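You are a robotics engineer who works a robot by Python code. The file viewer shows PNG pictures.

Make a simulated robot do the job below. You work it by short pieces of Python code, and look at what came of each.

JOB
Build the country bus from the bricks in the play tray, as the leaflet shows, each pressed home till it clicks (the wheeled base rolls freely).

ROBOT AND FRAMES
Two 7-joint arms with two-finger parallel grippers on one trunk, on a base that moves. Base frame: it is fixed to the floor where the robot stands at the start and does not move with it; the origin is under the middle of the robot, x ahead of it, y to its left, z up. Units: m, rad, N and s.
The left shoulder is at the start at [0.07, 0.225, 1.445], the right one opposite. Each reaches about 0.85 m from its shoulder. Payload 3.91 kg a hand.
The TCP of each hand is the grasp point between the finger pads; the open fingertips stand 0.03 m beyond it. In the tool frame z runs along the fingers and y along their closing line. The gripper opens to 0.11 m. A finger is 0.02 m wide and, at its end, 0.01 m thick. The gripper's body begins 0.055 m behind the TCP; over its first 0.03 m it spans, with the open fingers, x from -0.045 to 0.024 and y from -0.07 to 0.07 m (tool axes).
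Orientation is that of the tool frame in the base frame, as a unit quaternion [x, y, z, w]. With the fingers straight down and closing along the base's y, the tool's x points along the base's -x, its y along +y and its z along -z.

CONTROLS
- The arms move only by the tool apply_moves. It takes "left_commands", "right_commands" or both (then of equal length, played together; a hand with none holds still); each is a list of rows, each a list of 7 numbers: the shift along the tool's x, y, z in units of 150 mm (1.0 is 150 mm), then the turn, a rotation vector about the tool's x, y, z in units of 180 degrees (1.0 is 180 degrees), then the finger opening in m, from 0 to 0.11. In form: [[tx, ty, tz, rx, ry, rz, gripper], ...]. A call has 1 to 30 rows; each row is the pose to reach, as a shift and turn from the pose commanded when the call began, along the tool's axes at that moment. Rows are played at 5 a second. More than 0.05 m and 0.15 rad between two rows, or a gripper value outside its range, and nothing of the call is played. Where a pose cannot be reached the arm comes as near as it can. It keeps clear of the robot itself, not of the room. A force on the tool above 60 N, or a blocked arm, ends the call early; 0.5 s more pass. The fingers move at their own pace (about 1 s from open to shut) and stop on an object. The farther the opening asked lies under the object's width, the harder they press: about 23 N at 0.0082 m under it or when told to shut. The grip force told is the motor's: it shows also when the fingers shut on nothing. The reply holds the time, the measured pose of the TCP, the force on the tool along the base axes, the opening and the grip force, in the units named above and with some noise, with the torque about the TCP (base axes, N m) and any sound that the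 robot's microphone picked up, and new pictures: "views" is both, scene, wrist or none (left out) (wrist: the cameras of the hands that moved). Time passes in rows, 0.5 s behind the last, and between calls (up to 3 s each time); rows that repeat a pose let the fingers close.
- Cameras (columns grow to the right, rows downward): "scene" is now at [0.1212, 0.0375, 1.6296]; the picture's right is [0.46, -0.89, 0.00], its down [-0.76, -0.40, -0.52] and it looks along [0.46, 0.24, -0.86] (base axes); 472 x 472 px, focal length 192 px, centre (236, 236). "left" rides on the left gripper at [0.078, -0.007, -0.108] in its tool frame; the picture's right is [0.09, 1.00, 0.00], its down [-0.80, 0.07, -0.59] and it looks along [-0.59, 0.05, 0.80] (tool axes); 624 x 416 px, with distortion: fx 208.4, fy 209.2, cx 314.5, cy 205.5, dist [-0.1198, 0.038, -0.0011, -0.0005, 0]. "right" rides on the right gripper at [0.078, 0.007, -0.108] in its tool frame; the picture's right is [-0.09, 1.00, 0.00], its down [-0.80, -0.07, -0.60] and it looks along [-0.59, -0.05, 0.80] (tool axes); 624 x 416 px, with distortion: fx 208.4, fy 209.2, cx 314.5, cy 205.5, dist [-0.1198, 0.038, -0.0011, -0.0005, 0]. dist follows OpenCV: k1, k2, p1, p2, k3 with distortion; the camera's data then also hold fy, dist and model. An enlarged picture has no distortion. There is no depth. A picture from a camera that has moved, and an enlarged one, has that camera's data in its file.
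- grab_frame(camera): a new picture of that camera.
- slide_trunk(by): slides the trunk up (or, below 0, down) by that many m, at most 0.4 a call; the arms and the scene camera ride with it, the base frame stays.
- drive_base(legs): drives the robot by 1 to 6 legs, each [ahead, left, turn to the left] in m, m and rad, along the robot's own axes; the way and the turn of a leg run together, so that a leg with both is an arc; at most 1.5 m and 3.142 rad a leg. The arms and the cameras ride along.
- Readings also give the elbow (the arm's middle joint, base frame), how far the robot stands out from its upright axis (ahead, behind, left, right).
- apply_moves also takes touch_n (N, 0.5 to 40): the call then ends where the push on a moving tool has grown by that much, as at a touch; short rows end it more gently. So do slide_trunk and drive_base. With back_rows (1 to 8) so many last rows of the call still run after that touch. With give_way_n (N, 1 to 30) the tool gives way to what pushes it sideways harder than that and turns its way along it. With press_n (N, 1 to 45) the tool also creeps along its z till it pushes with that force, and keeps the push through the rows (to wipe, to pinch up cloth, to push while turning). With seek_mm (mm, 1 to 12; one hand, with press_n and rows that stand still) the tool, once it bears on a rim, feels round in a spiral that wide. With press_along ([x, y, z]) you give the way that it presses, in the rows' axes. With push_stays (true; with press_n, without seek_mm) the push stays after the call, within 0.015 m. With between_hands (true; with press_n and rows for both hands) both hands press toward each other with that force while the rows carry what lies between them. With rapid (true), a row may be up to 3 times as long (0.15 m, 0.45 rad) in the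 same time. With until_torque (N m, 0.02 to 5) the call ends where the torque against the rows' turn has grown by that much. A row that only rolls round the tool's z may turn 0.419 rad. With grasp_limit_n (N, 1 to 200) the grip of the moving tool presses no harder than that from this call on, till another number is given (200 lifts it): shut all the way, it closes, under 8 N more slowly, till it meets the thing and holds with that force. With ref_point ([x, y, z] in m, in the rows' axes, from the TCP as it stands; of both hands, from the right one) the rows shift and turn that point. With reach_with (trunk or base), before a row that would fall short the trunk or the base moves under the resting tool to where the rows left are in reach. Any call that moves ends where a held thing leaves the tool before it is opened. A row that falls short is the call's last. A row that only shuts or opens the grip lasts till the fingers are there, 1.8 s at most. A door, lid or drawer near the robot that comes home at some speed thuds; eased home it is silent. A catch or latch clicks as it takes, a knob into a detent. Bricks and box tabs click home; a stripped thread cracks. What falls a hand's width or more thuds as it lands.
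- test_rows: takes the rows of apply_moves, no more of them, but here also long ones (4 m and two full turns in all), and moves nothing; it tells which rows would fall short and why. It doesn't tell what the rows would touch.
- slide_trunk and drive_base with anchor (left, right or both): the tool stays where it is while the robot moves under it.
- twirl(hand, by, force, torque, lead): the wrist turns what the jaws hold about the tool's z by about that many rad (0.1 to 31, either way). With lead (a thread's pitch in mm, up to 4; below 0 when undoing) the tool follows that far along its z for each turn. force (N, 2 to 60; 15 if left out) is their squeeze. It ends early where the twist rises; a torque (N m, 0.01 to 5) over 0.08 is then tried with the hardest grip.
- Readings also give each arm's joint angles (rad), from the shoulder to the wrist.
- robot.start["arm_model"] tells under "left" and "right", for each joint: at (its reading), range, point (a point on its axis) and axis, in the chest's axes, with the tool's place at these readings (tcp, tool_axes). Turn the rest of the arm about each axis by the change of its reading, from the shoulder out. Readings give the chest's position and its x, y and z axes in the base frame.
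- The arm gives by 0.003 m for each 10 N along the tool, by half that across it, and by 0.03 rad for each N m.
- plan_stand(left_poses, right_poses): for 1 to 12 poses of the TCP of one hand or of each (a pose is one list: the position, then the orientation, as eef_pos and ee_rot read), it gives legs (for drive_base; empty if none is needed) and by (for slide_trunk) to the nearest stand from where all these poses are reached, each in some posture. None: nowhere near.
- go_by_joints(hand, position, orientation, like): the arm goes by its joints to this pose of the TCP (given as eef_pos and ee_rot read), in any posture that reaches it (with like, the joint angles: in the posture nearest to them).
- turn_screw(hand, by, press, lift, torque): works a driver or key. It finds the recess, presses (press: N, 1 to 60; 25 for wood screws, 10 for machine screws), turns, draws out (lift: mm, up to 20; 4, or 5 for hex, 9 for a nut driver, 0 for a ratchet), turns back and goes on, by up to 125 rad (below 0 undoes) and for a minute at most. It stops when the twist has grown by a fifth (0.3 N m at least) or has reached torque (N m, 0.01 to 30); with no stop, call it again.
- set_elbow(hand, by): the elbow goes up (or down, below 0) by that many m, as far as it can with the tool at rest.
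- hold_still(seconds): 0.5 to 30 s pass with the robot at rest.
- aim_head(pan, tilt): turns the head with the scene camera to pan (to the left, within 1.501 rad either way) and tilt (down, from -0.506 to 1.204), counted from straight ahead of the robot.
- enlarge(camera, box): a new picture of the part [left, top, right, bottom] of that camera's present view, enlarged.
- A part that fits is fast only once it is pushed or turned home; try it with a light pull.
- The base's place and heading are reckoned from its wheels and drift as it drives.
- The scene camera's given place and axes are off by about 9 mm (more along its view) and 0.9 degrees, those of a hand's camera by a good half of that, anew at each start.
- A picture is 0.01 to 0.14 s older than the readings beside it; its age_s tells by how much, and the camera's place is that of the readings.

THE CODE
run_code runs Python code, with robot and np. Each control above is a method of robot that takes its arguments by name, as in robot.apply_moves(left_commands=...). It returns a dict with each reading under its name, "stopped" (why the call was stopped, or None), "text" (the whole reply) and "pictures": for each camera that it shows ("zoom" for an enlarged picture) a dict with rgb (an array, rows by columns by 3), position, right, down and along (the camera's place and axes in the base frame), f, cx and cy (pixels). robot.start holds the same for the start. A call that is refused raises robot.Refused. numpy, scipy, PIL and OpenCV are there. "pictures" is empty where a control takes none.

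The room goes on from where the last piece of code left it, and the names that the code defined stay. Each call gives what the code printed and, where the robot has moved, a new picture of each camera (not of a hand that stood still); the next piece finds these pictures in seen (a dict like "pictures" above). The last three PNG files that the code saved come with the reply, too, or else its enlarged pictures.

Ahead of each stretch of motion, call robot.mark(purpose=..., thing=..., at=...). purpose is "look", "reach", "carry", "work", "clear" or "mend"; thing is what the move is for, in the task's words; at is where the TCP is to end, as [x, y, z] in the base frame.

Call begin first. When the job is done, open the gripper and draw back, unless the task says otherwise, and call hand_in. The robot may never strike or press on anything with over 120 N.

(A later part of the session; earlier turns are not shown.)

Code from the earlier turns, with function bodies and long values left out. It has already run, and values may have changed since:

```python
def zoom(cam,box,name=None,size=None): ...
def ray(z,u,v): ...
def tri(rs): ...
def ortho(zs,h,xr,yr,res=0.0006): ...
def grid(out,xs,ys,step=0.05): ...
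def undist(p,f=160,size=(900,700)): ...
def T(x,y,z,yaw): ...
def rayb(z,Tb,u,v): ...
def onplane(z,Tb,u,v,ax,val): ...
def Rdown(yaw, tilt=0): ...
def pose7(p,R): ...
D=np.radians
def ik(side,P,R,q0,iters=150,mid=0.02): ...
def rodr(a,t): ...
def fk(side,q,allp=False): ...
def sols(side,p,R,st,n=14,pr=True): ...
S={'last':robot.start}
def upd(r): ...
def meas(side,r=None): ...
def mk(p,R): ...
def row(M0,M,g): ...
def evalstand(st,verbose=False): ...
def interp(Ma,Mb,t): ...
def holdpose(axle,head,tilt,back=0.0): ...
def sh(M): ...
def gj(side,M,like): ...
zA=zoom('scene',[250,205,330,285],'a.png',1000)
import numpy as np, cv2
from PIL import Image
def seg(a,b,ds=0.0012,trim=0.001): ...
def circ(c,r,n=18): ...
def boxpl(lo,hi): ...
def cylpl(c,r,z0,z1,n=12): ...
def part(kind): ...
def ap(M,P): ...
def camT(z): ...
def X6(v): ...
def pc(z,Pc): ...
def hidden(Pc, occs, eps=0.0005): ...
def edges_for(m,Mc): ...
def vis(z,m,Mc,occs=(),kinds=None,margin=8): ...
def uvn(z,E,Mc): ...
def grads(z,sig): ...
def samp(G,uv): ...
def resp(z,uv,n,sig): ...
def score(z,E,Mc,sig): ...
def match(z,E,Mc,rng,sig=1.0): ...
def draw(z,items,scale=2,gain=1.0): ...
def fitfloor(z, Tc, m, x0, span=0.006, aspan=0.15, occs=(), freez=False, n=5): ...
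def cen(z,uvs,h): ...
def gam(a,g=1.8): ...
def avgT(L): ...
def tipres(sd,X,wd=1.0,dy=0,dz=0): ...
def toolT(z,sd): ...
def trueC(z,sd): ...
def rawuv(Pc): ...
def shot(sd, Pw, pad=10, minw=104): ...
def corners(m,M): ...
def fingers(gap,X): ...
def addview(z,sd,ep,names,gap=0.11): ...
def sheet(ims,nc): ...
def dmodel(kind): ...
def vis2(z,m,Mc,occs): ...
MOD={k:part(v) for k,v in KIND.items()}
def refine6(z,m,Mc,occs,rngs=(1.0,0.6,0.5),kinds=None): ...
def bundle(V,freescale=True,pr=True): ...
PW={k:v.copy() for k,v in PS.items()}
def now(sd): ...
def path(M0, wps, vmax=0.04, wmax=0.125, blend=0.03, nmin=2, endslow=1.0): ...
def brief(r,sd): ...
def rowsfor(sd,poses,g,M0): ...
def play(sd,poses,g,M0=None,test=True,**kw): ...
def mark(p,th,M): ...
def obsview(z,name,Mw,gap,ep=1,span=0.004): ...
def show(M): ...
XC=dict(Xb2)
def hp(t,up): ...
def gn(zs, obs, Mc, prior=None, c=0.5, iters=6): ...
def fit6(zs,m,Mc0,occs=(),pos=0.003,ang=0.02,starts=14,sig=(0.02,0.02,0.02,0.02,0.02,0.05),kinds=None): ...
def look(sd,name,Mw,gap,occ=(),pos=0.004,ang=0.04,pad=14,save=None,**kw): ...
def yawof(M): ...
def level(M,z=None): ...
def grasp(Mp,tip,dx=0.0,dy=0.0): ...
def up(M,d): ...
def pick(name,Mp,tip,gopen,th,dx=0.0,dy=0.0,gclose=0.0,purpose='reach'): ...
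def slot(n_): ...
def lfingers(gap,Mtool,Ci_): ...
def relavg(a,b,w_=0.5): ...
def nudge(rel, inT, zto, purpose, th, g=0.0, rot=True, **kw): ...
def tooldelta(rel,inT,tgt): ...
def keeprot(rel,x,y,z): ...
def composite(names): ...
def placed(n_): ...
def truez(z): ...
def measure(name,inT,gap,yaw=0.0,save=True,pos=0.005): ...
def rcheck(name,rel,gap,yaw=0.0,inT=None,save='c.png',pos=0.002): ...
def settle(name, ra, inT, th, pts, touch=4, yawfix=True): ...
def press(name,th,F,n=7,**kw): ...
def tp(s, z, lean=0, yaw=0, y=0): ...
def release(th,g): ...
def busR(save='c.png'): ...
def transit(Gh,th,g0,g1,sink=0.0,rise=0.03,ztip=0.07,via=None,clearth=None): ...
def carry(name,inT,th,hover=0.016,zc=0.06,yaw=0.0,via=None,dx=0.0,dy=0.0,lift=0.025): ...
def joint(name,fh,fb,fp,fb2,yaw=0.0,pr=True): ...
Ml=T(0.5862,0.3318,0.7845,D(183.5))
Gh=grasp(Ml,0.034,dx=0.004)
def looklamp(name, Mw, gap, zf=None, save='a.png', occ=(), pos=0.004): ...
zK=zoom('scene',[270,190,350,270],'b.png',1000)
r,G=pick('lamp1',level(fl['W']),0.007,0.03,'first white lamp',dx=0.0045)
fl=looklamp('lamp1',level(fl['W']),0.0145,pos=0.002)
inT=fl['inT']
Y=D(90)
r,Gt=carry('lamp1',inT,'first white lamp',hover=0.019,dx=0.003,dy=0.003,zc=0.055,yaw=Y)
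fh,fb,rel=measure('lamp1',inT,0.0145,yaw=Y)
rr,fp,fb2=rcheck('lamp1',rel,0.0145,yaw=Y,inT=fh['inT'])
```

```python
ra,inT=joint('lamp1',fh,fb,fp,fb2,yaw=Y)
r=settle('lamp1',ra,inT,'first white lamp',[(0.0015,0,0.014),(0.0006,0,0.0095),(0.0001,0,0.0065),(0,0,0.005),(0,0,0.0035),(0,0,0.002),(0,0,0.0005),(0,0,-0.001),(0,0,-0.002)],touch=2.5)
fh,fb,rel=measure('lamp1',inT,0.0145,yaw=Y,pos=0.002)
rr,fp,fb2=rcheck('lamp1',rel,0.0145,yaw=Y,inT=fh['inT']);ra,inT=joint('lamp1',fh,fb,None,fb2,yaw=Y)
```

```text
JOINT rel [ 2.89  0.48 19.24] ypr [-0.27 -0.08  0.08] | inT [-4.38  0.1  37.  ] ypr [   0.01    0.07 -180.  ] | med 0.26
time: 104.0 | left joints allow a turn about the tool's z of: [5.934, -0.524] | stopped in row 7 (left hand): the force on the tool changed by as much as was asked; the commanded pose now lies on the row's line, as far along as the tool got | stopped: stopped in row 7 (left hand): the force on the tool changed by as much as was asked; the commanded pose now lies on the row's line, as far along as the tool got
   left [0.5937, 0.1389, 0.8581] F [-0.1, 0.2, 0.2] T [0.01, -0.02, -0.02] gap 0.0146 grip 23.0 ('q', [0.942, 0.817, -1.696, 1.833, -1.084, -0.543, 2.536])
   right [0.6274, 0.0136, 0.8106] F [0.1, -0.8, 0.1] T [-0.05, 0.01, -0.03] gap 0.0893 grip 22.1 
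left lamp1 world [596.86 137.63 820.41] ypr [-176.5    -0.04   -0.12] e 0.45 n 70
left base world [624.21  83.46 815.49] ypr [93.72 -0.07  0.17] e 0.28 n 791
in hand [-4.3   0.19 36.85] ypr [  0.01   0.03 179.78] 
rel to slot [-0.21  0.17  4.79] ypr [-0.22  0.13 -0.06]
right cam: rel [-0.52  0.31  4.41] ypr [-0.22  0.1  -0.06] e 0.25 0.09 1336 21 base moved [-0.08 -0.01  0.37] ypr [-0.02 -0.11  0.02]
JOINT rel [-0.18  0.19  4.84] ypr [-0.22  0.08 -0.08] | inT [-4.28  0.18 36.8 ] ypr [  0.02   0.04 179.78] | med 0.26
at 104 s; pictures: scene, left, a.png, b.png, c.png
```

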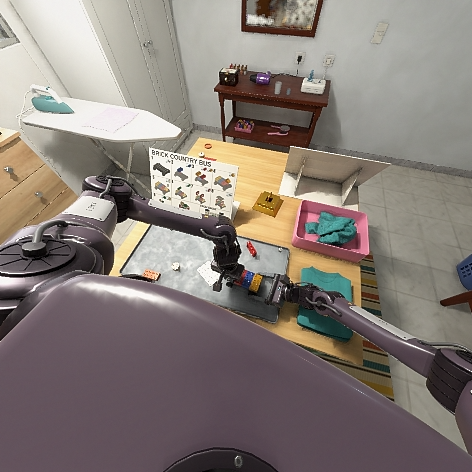

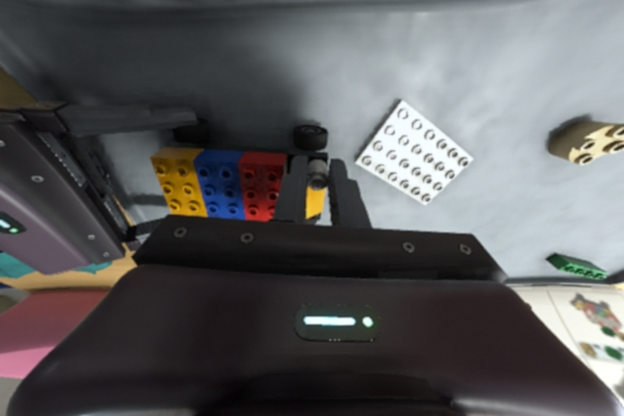

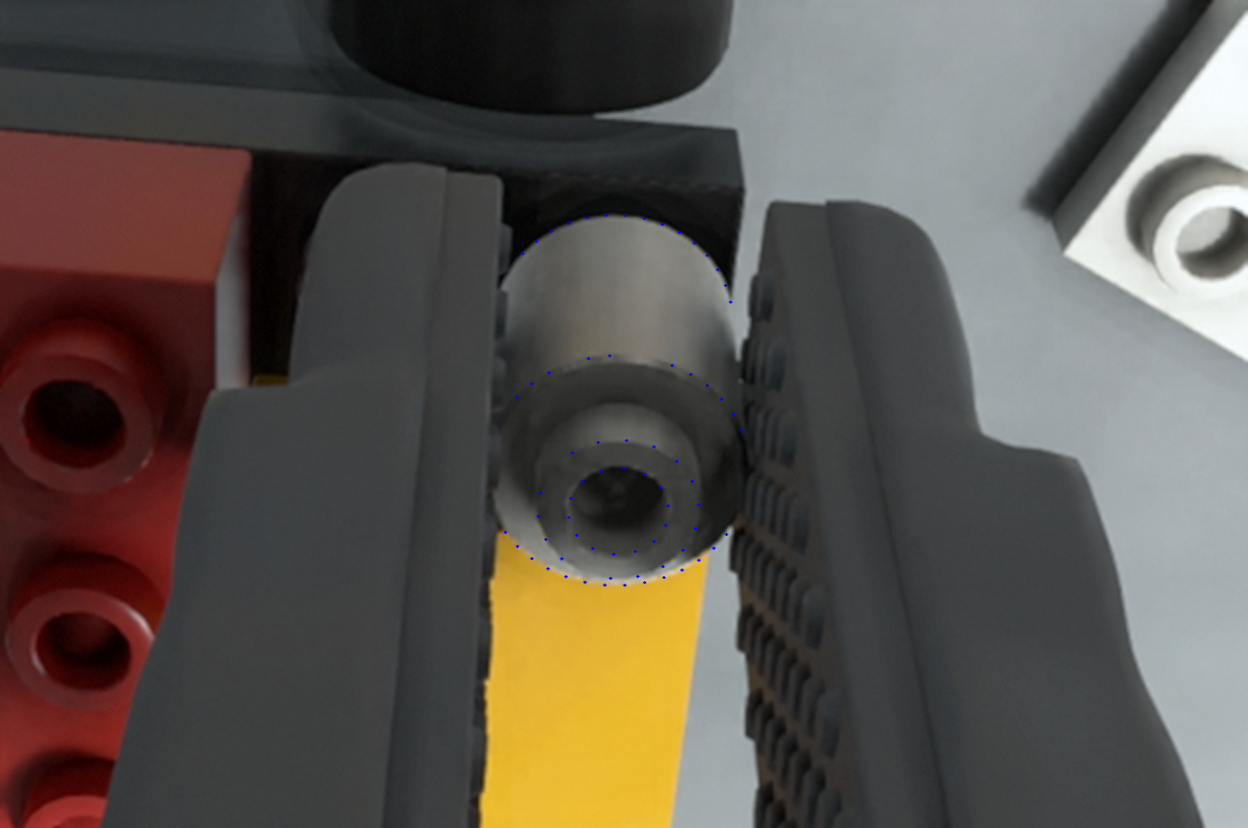

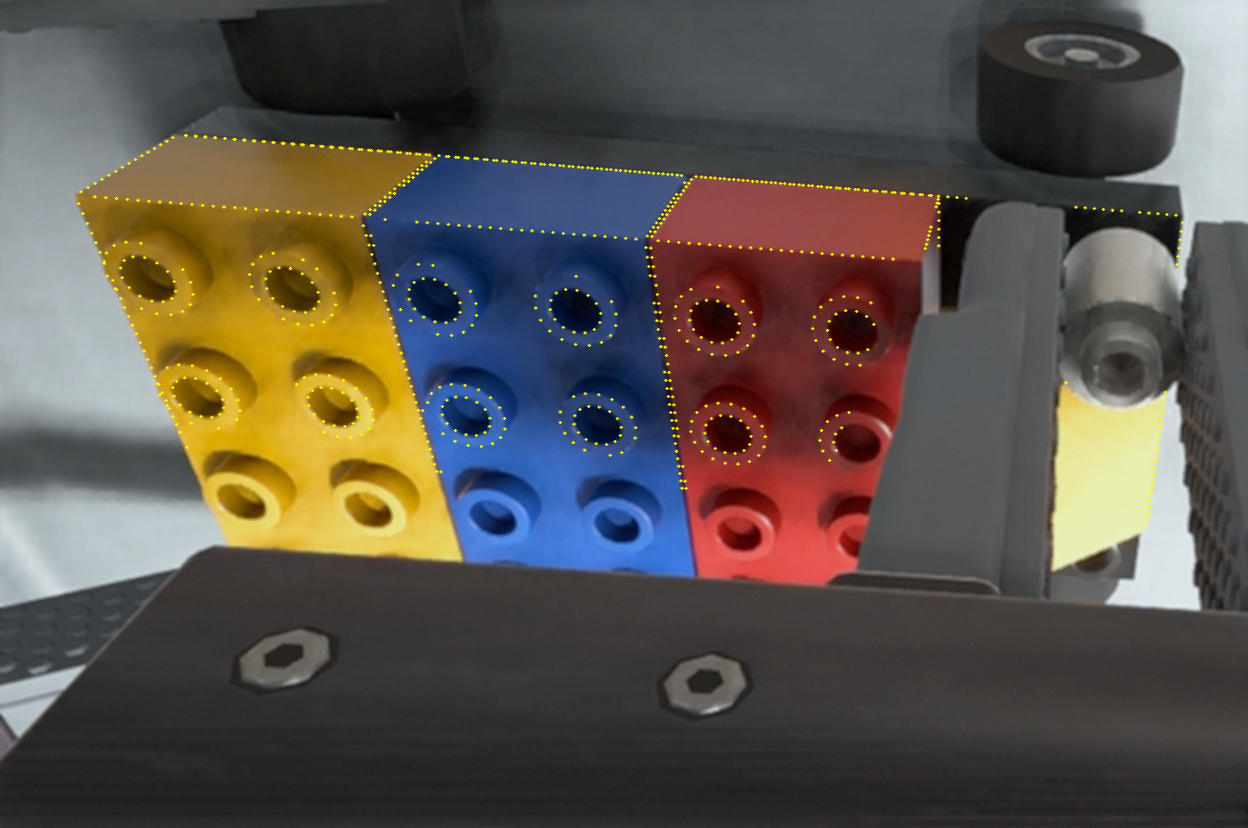

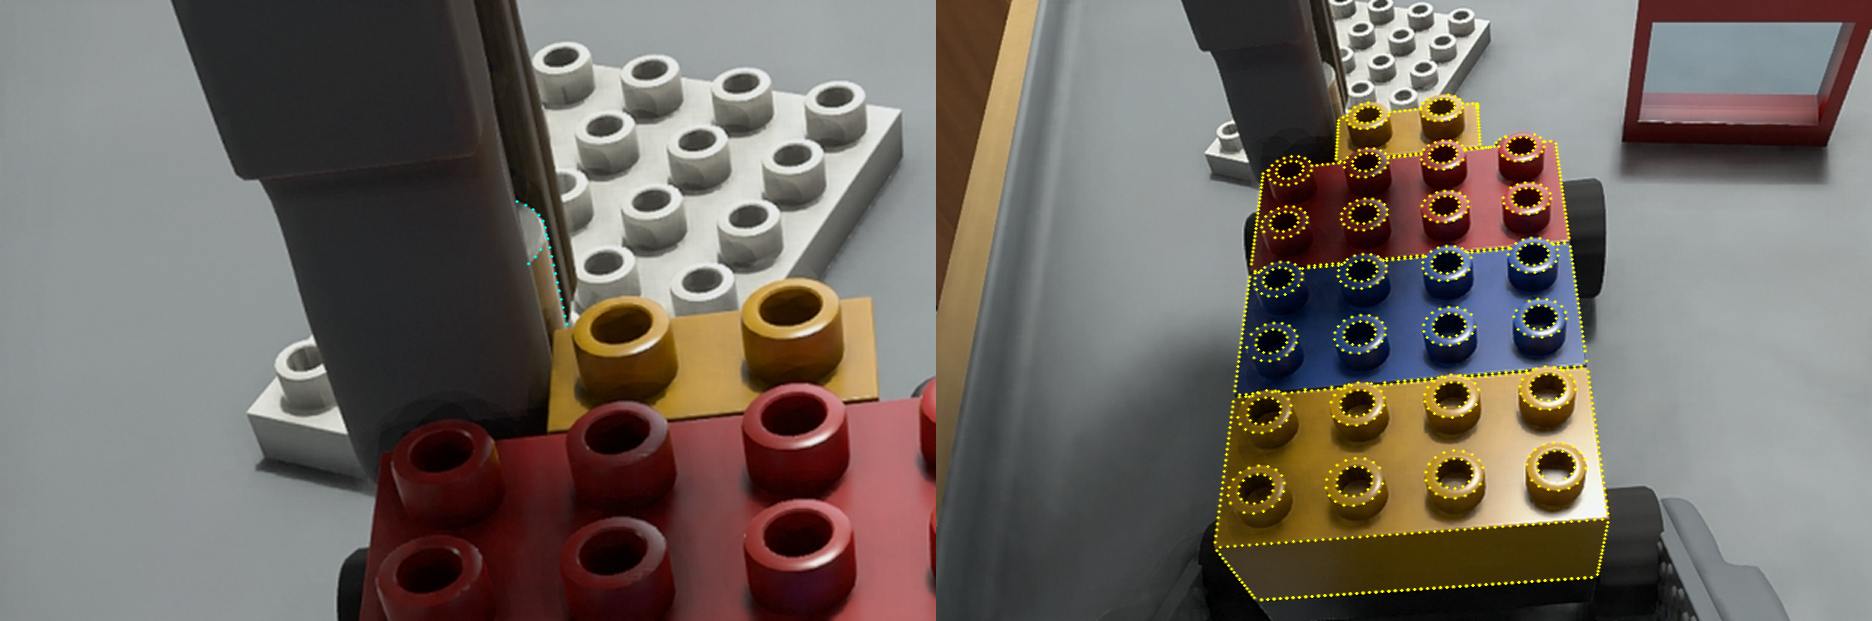

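```python
mark('work','first white lamp',up(now('left'),-0.0045))
r=upd(robot.apply_moves(left_commands=[[0.0003/0.15,0.0002/0.15,0,0,0,0,0.0]]*7,press_n=11));brief(r,'left')
fh,fb,rel=measure('lamp1',inT,0.0145,yaw=Y,pos=0.002)
rr,fp,fb2=rcheck('lamp1',rel,0.0145,yaw=Y,inT=fh['inT'])
```

```text
time: 105.7 | left joints allow a turn about the tool's z of: [5.934, -0.524] | heard: click | stopped: None
   left [0.5916, 0.1376, 0.8527] F [-2.3, 1.1, 10.4] T [-0.03, -0.02, 0.0] gap 0.0146 grip 22.7 ('q', [0.934, 0.812, -1.696, 1.817, -1.068, -0.543, 2.52])
   right [0.6272, 0.0132, 0.8107] F [-0.1, -0.1, 0.6] T [-0.01, -0.04, -0.13] gap 0.0893 grip 21.7 
left lamp1 world [596.15 138.46 816.21] ypr [-176.66    0.05   -0.12] e 0.38 n 69
left base world [623.7   83.98 815.89] ypr [93.5  -0.03  0.2 ] e 0.27 n 779
in hand [-4.35  0.21 36.9 ] ypr [  0.02  -0.02 179.75] 
rel to slot [ 0.17 -0.06  0.21] ypr [-0.16  0.24 -0.09]
right cam: rel [-0.05  0.11 -0.14] ypr [-0.16  0.23 -0.11] e 0.25 0.11 1339 16 base moved [-0.04 -0.04  0.28] ypr [-0.02 -0.02  0.01]
at 106 s; pictures: scene, left, a.png, b.png, c.png
```

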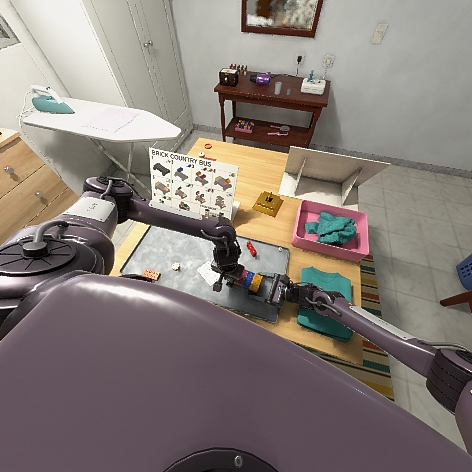

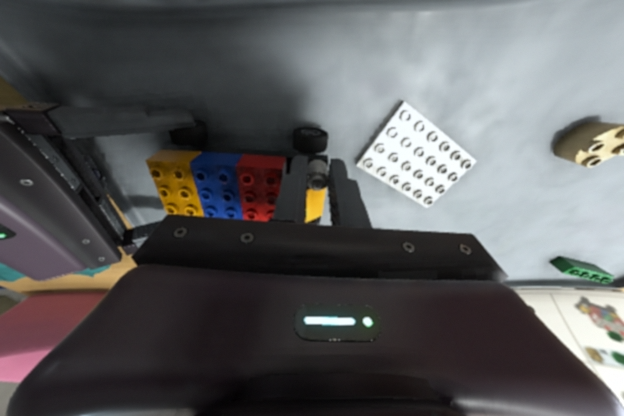

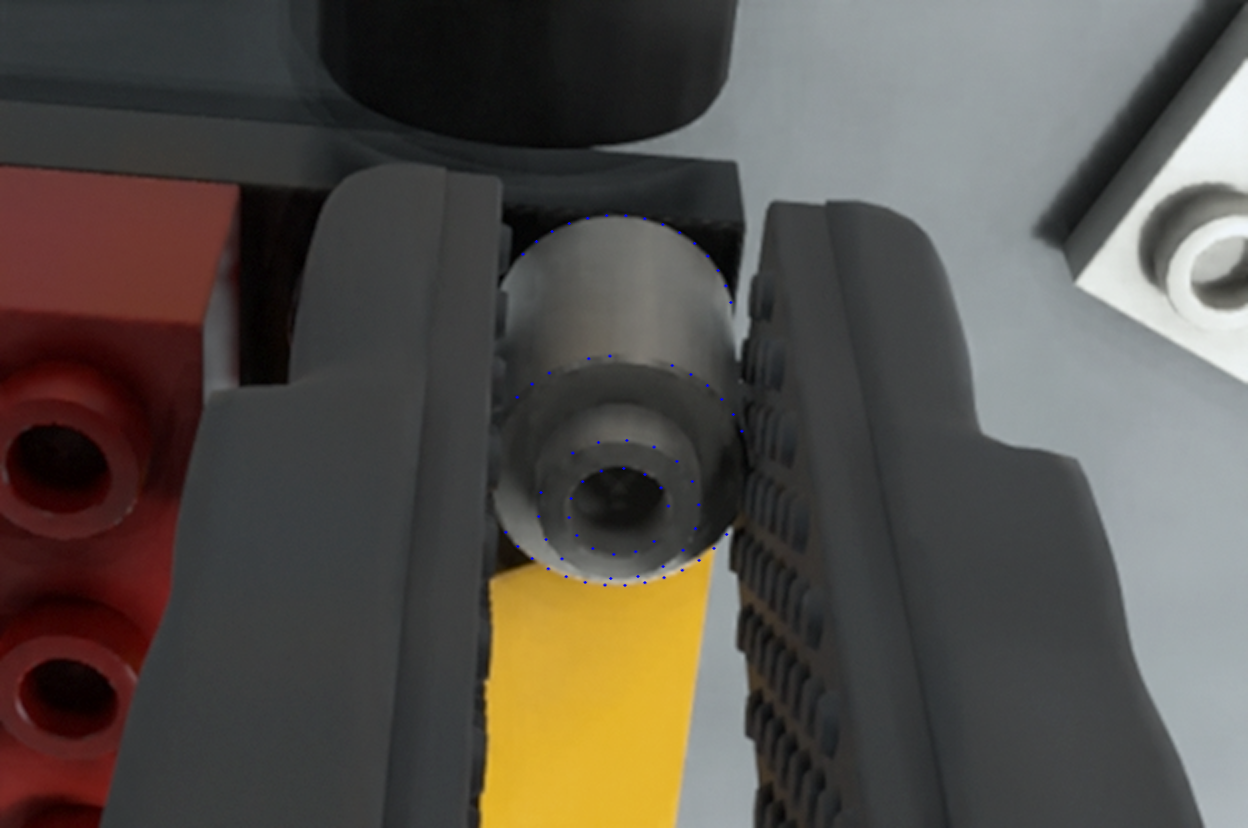

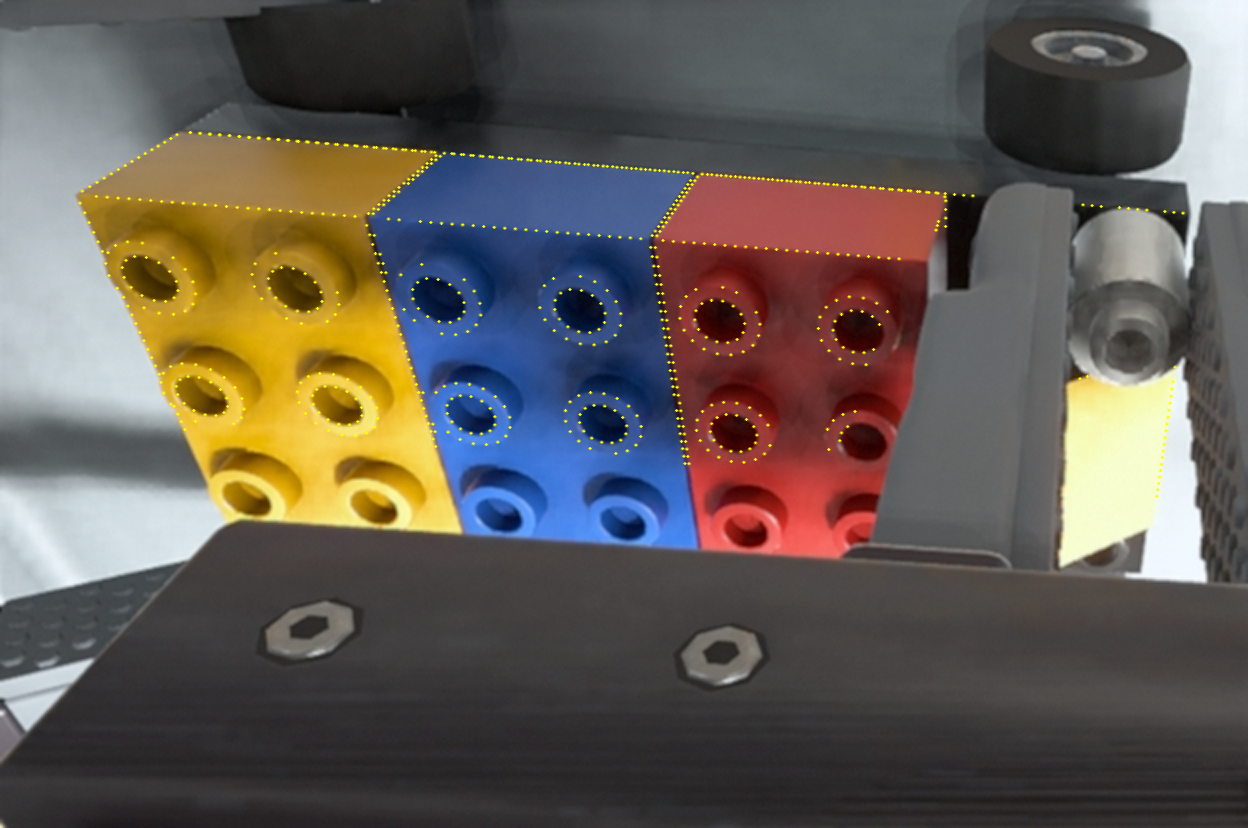

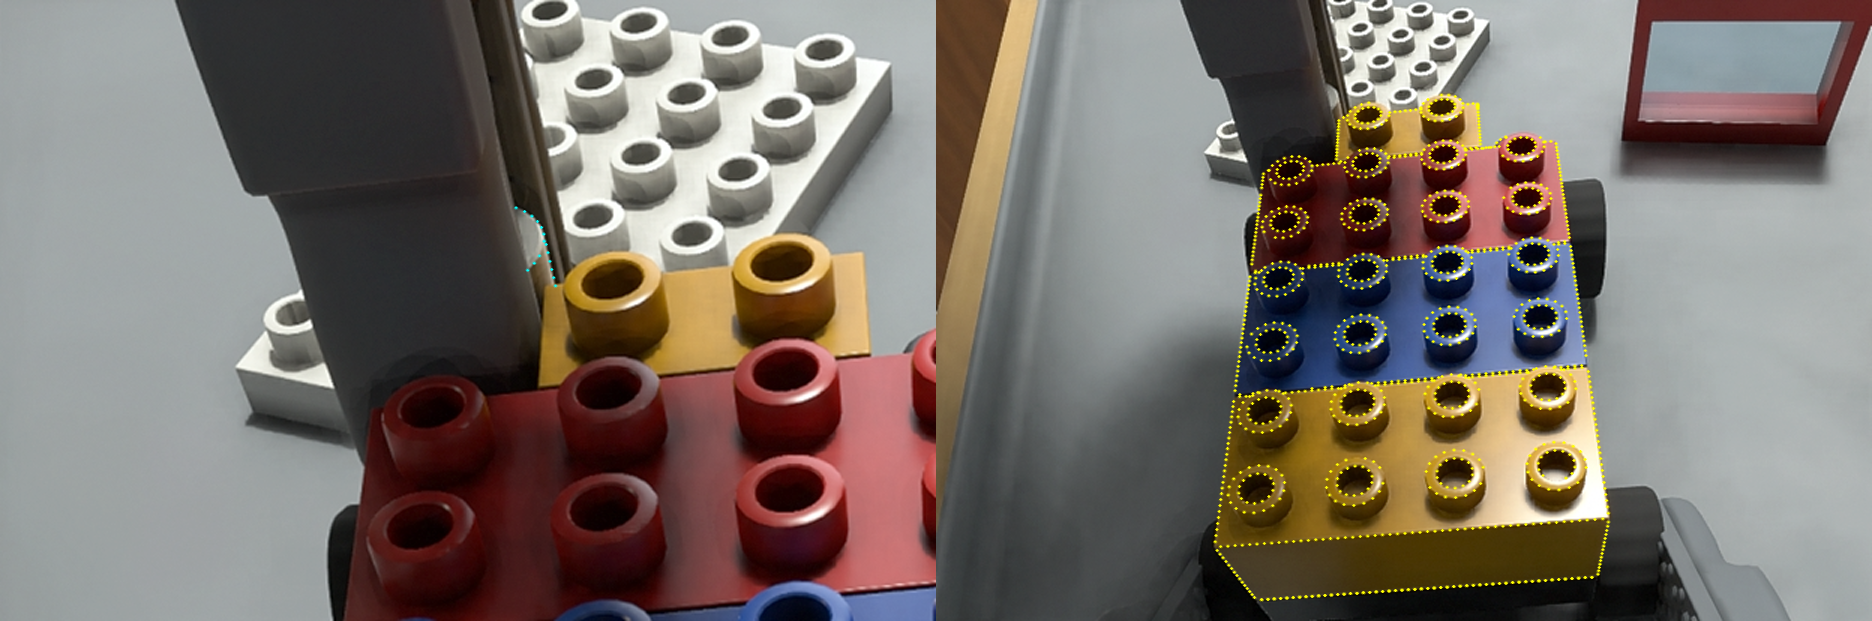

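```python
placed('lamp1');TB=level(fb['W'],0.8162)
s=0.472
pl_,e=tri([ray(zA,658*s,169*s),ray(zK,136*s,735*s)]);print('lamp top',pl_,e)
pr_,e=tri([ray(zA,829*s,22*s),ray(zK,332*s,578*s)]);print('rim corner',pr_,e,pr_-pl_)
pb_,e=tri([ray(zA,768*s,140*s),ray(zK,275*s,692*s)]);print('foot corner',pb_,e,pb_-pl_)
for hh in (pr_[2],):
    o,xs,ys=ortho([zK],hh,(0.76,0.96),(-0.15,0.08),0.00025)
    g_=grid(o,xs,ys,0.02);i=int((xs[0]-pl_[0])/0.00025);j=int((ys[0]-pl_[1])/0.00025);cv2.circle(g_,(j,i),31,(255,255,0),2)
    Image.fromarray(g_).save('a.png')
o,xs,ys=ortho([zK],pl_[2]-0.013,(0.76,0.96),(-0.15,0.08),0.00025)
g_=grid(o,xs,ys,0.02);cv2.circle(g_,(j,i),31,(255,255,0),2);Image.fromarray(g_).save('b.png')
z=zoom('left',[515,280,624,400]);Image.fromarray(z['rgb']).rotate(180).resize((1248,828),Image.LANCZOS).save('c.png')
```

```text
lamp top [0.8173 0.0046 0.8119] [np.float64(0.000357221568025828), np.float64(0.0003572215680257345)]
rim corner [ 0.8632 -0.032   0.8789] [np.float64(0.0008344335138500648), np.float64(0.0008344335138500636)] [ 0.0459 -0.0366  0.067 ]
foot corner [ 0.8641 -0.0332  0.8003] [np.float64(0.0004217773981789254), np.float64(0.00042177739817892323)] [ 0.0468 -0.0378 -0.0115]
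at 106 s; pictures: a.png, b.png, c.png
```

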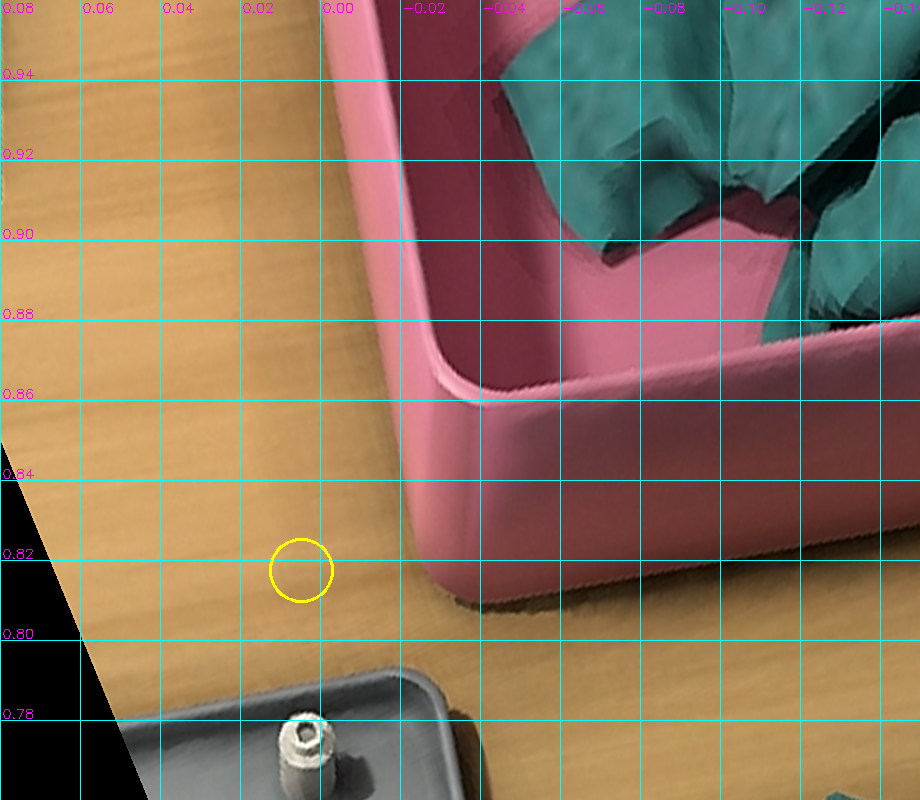

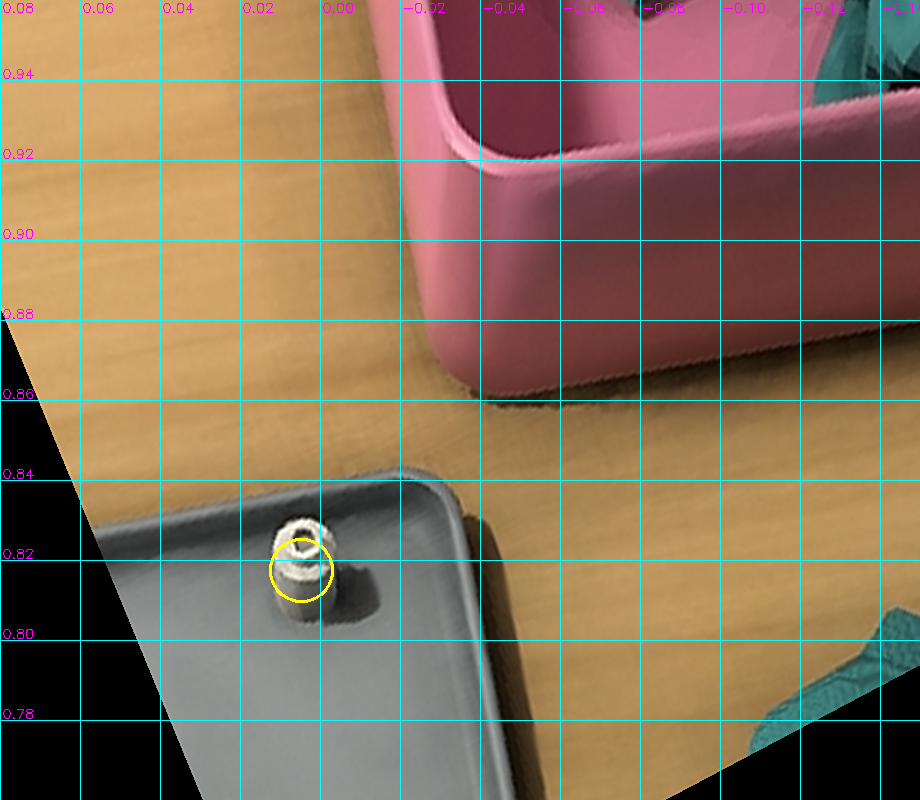

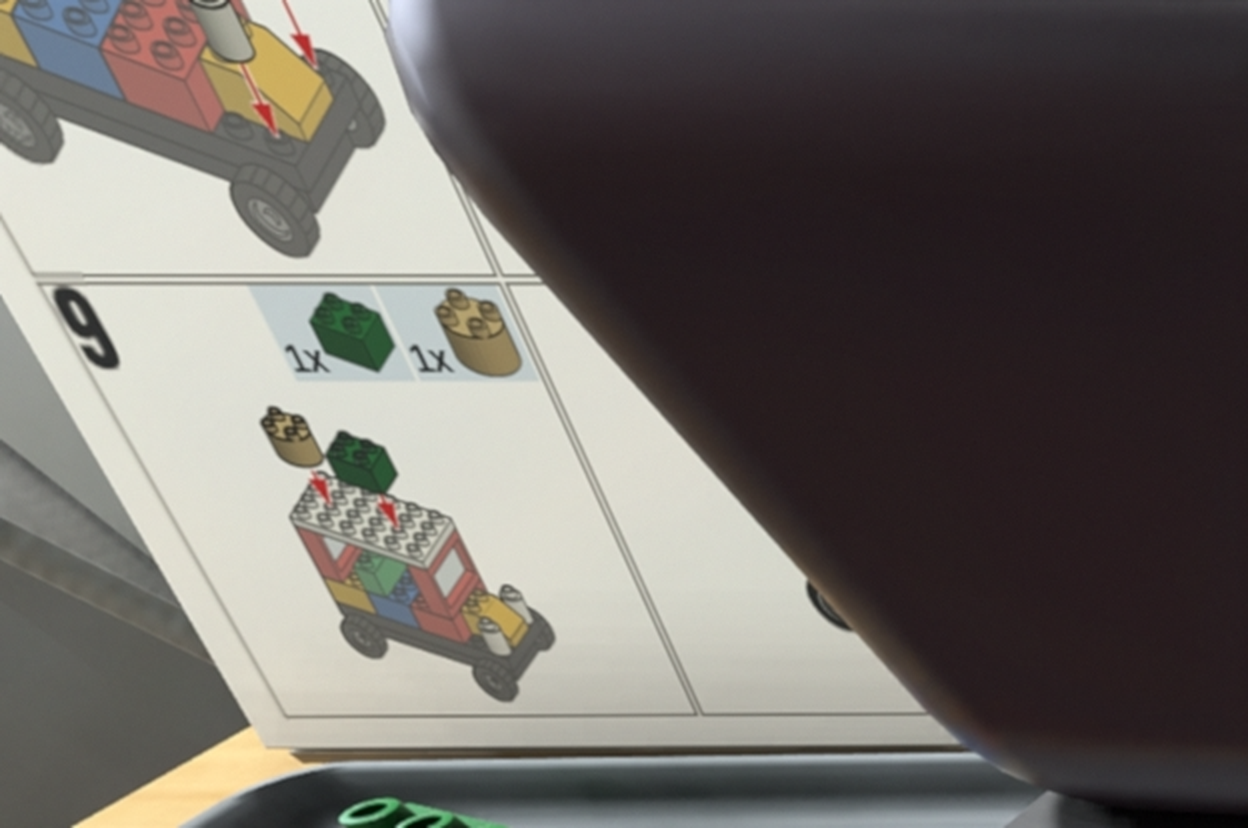

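```python
release('first white lamp',0.0215)
Ml2=T(0.8255,0.003,0.7845,D(189))
M0=now('left');print(robot.test_rows(left_commands=rowsfor('left',[up(M0,0.04),grasp(Ml2,0.06,dx=-0.0045),grasp(Ml2,0.009,dx=-0.0045)],0.03,M0))['text'])
Gh=grasp(Ml2,0.036,dx=-0.0045)
r=transit(Gh,'second white lamp',0.0215,0.028,sink=0.004,rise=0.024,ztip=0.078)
if r:
    fl=looklamp('lamp2',Ml2,0.028);print(show(np.linalg.inv(Gh)@now('left')))
    fw2=look('left','w2',T(*PW['w2']),0.028)
    zK2=zoom('scene',[255,205,335,285],'b.png',1000)
    f_=busR()
```

```text
time: 107.2 | left joints allow a turn about the tool's z of: [5.934, -0.524] | stopped: None
   left [0.5917, 0.1379, 0.8525] F [-0.1, -0.1, -0.6] T [0.0, -0.01, 0.02] gap 0.0214 grip 0.1 ('q', [0.932, 0.813, -1.696, 1.819, -1.07, -0.546, 2.522])
   right [0.6273, 0.0137, 0.811] F [0.4, 0.8, -1.0] T [-0.02, -0.04, -0.02] gap 0.0893 grip 22.0 
every row is in reach
time: 109.9 | left joints allow a turn about the tool's z of: [5.934, -2.443] | stopped: None
   left [0.8292, 0.004, 0.8509] F [-0.4, 0.2, 0.2] T [-0.02, 0.02, -0.02] gap 0.0286 grip 0.2 ('q', [1.105, -0.159, -1.634, 0.29, -1.133, -0.14, 2.161])
   right [0.6262, 0.011, 0.8113] F [-0.7, -0.3, -0.2] T [-0.01, -0.02, 0.0] gap 0.0893 grip 22.0 
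lamp2 world [826.67   2.57 784.02] ypr [-171.      0.01   -0.02] inT [ 1.41 -0.9  66.13] ypr [  0.07   0.41 179.96] 0.66 127
[2.48 0.31 0.34] ypr [-0.07 -0.42  0.02]
left w2 world [766.4  118.79 783.59] ypr [144.02   0.05   0.06] e 0.2 n 387
bus from right: e 0.25 1397 moved [ 0.05 -0.01  0.06] ypr [-0.01  0.19  0.02]
at 110 s; pictures: scene, left, a.png, b.png, c.png
```

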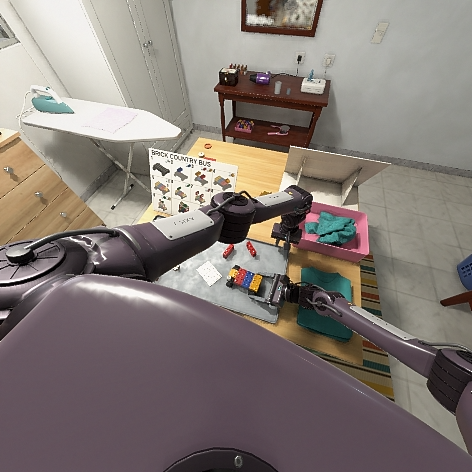

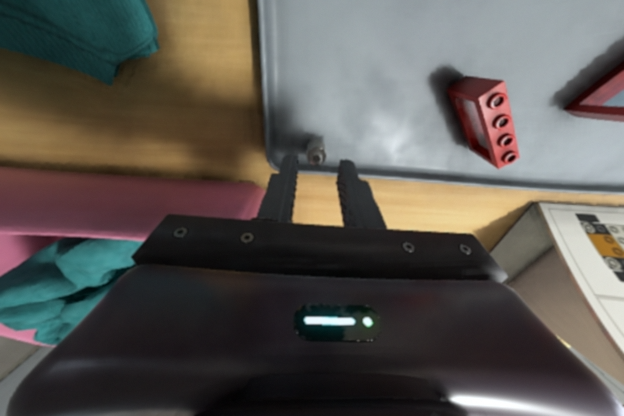

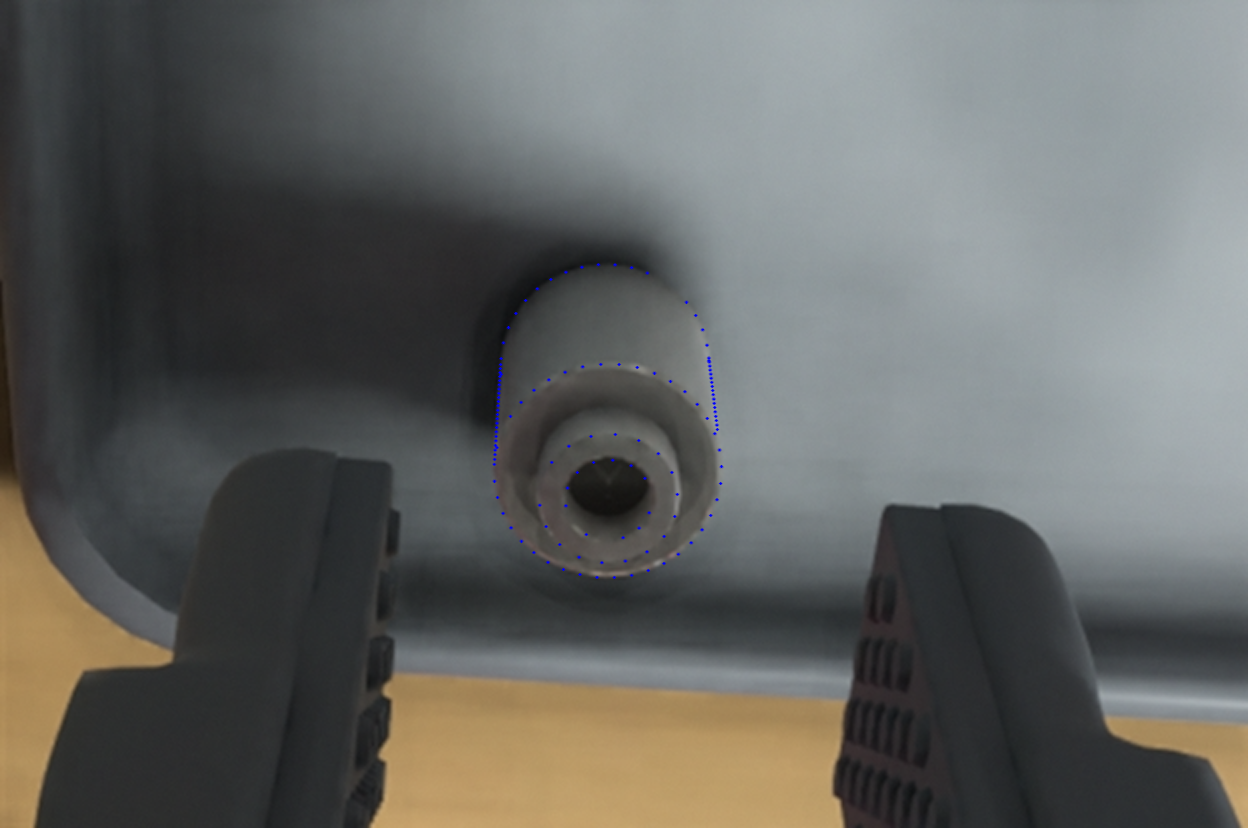

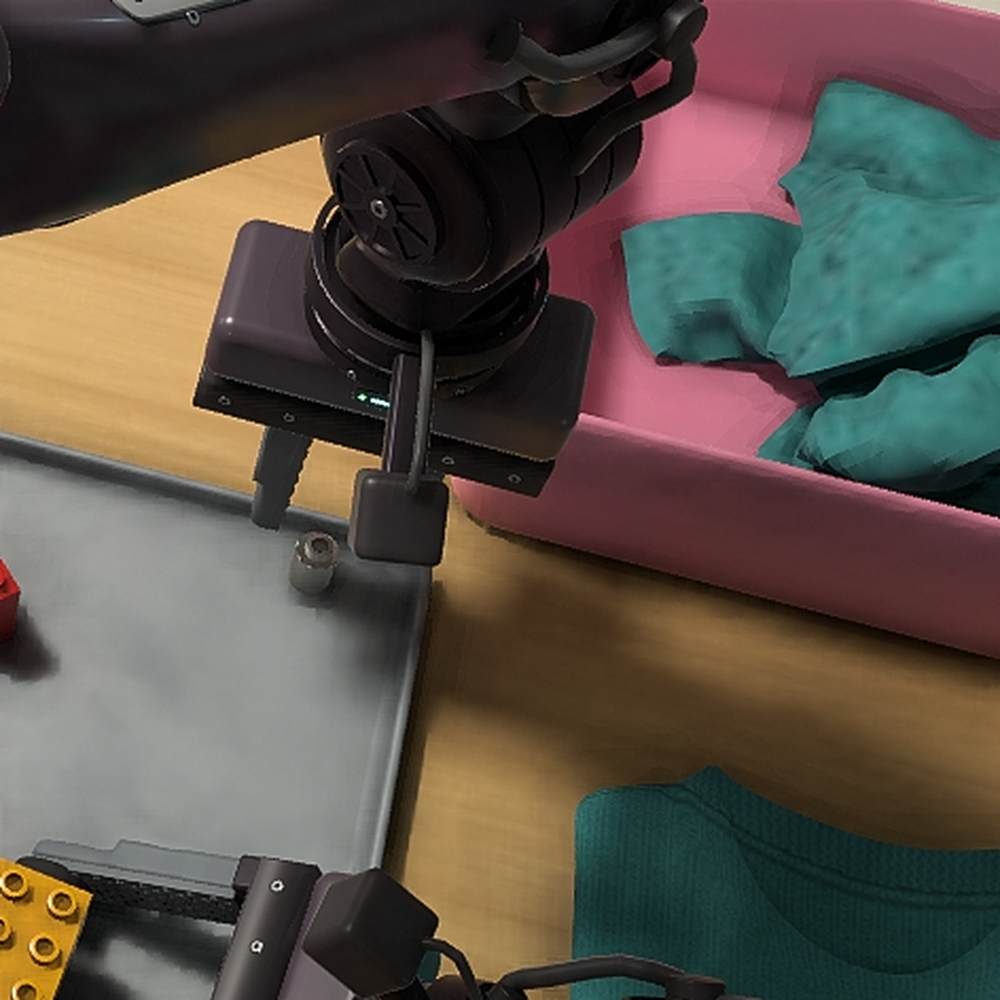

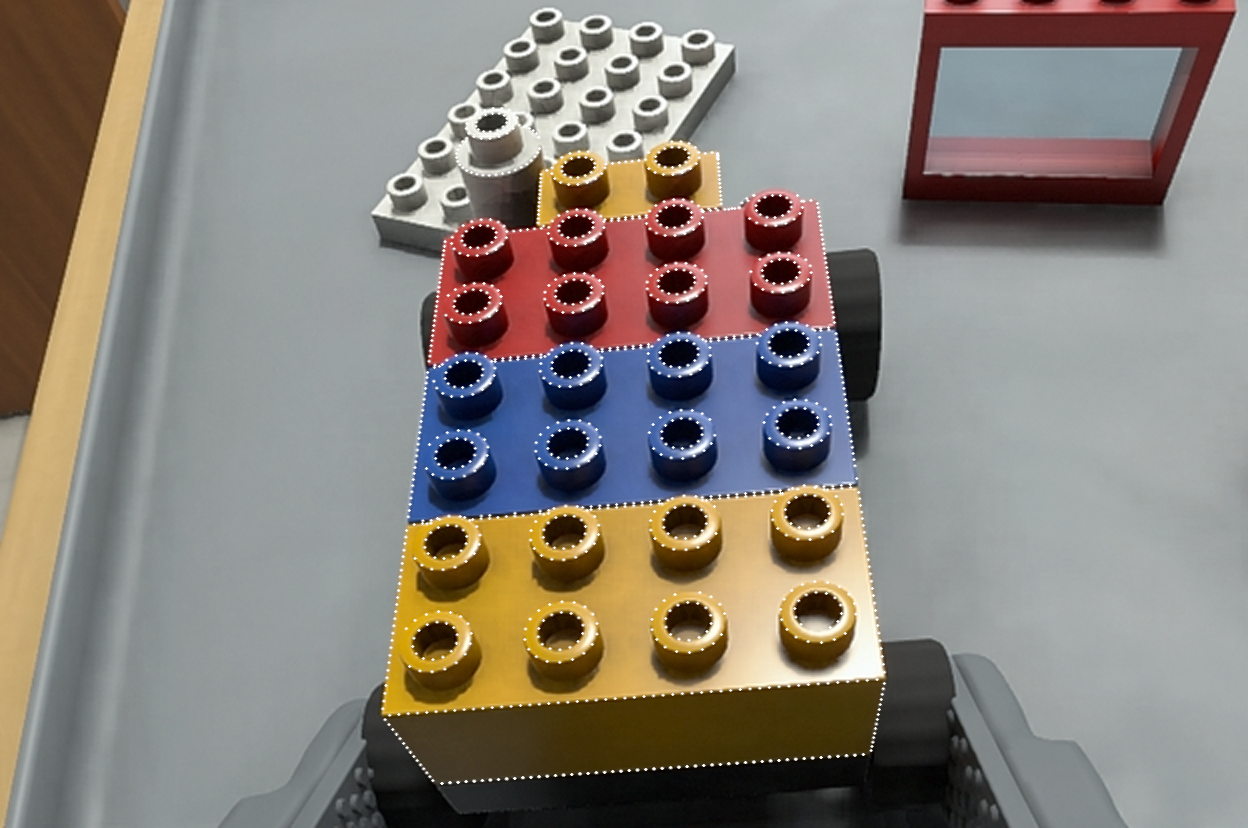

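```python
M0=now('left');Gq=grasp(level(fl['W']),0.009,dx=-0.0045)
t=robot.test_rows(left_commands=rowsfor('left',[interp(M0,Gq,0.5),Gq],0.028,M0))['text'];print(t)
if 'short' not in t:
    r,G=pick('lamp2',level(fl['W']),0.009,0.028,'second white lamp',dx=-0.0045)
    fl=looklamp('lamp2',level(fl['W']),0.0145,pos=0.002);print(show(np.linalg.inv(G)@now('left')))
    fw2=look('left','w2',T(*PW['w2']),0.015);print(r['chest position'])
```

```text
every row is in reach
time: 113.0 | left joints allow a turn about the tool's z of: [4.712, -2.443] | stopped in row 3 (left hand): the force on the tool changed by as much as was asked; the commanded pose now lies on the row's line, as far along as the tool got | stopped: stopped in row 3 (left hand): the force on the tool changed by as much as was asked; the commanded pose now lies on the row's line, as far along as the tool got
   left [0.8337, 0.0019, 0.829] F [0.3, -0.5, 0.5] T [0.02, -0.01, 0.01] gap 0.0286 grip 0.0 ('q', [0.902, -0.133, -0.71, 0.274, -0.84, -0.922, 1.449])
   right [0.6265, 0.0112, 0.8112] F [0.8, -0.4, -0.1] T [-0.02, 0.03, -0.04] gap 0.0893 grip 21.9 
lamp2 world [825.92   2.14 784.98] ypr [-171.      0.01   -0.01] inT [ 6.38 -0.32 43.86] ypr [   0.04    0.06 -179.58] 0.53 96
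[-1.02 -0.31 -5.83] ypr [-0.04 -0.07 -0.43]
left w2 world [765.77 118.18 785.1 ] ypr [144.03   0.11   0.02] e 0.21 n 394
[0.2616, -0.0399, 1.3634]
at 113 s; pictures: scene, left, a.png
```

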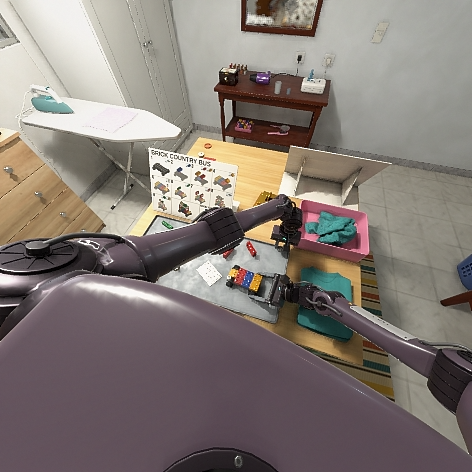

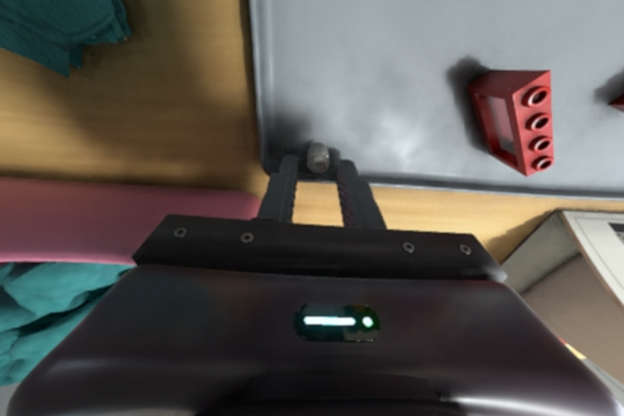

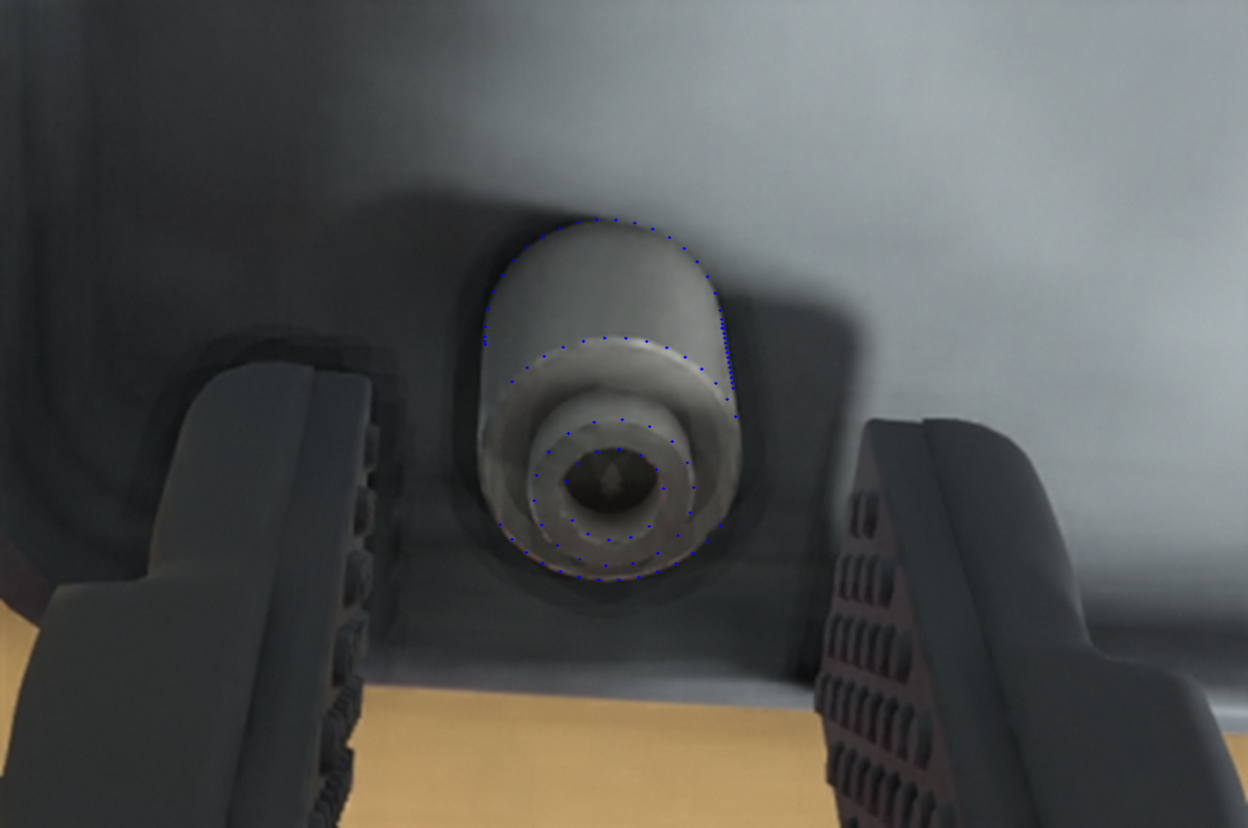

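```python
zn=shot('left',ap(fl['W'],[(0.02,0.05,0),(-0.05,0.05,0),(0.02,-0.05,0),(-0.05,-0.05,0)]),10)
Image.fromarray(draw(zn,[],2,1.5)).save('a.png')
zK3=zoom('scene',[255,205,335,285],'b.png',1000)
Wl=level(fl['W'])
def edge_line(z,Wl,u,v):
    o,d=ray(truez(z),u,v);Wi=np.linalg.inv(Wl);o=ap(Wi,o)[0];d=Wi[:3,:3]@d
    return [(h,round(float((o+d*(h/1000-o[2])/d[2])[0]*1000),1)) for h in (6,10,12,14,16)]
print('outer rim edge, lamp frame x at height h',edge_line(fl['zs'][0],Wl,600/2,700/2))
zbk=zoom('left',[150,150,300,260],'c.png',1100)
print(robot.test_rows(left_commands=[[0.002/0.15,0,0.005/0.15,0,0,0,0.028]])['text'], S['last']['left_elbow'])
```

```text
outer rim edge, lamp frame x at height h [(6, -23.8), (10, -21.5), (12, -20.3), (14, -19.1), (16, -17.9)]
every row is in reach [0.5856, 0.1332, 1.1913]
at 113 s; pictures: scene, a.png, b.png, c.png
```

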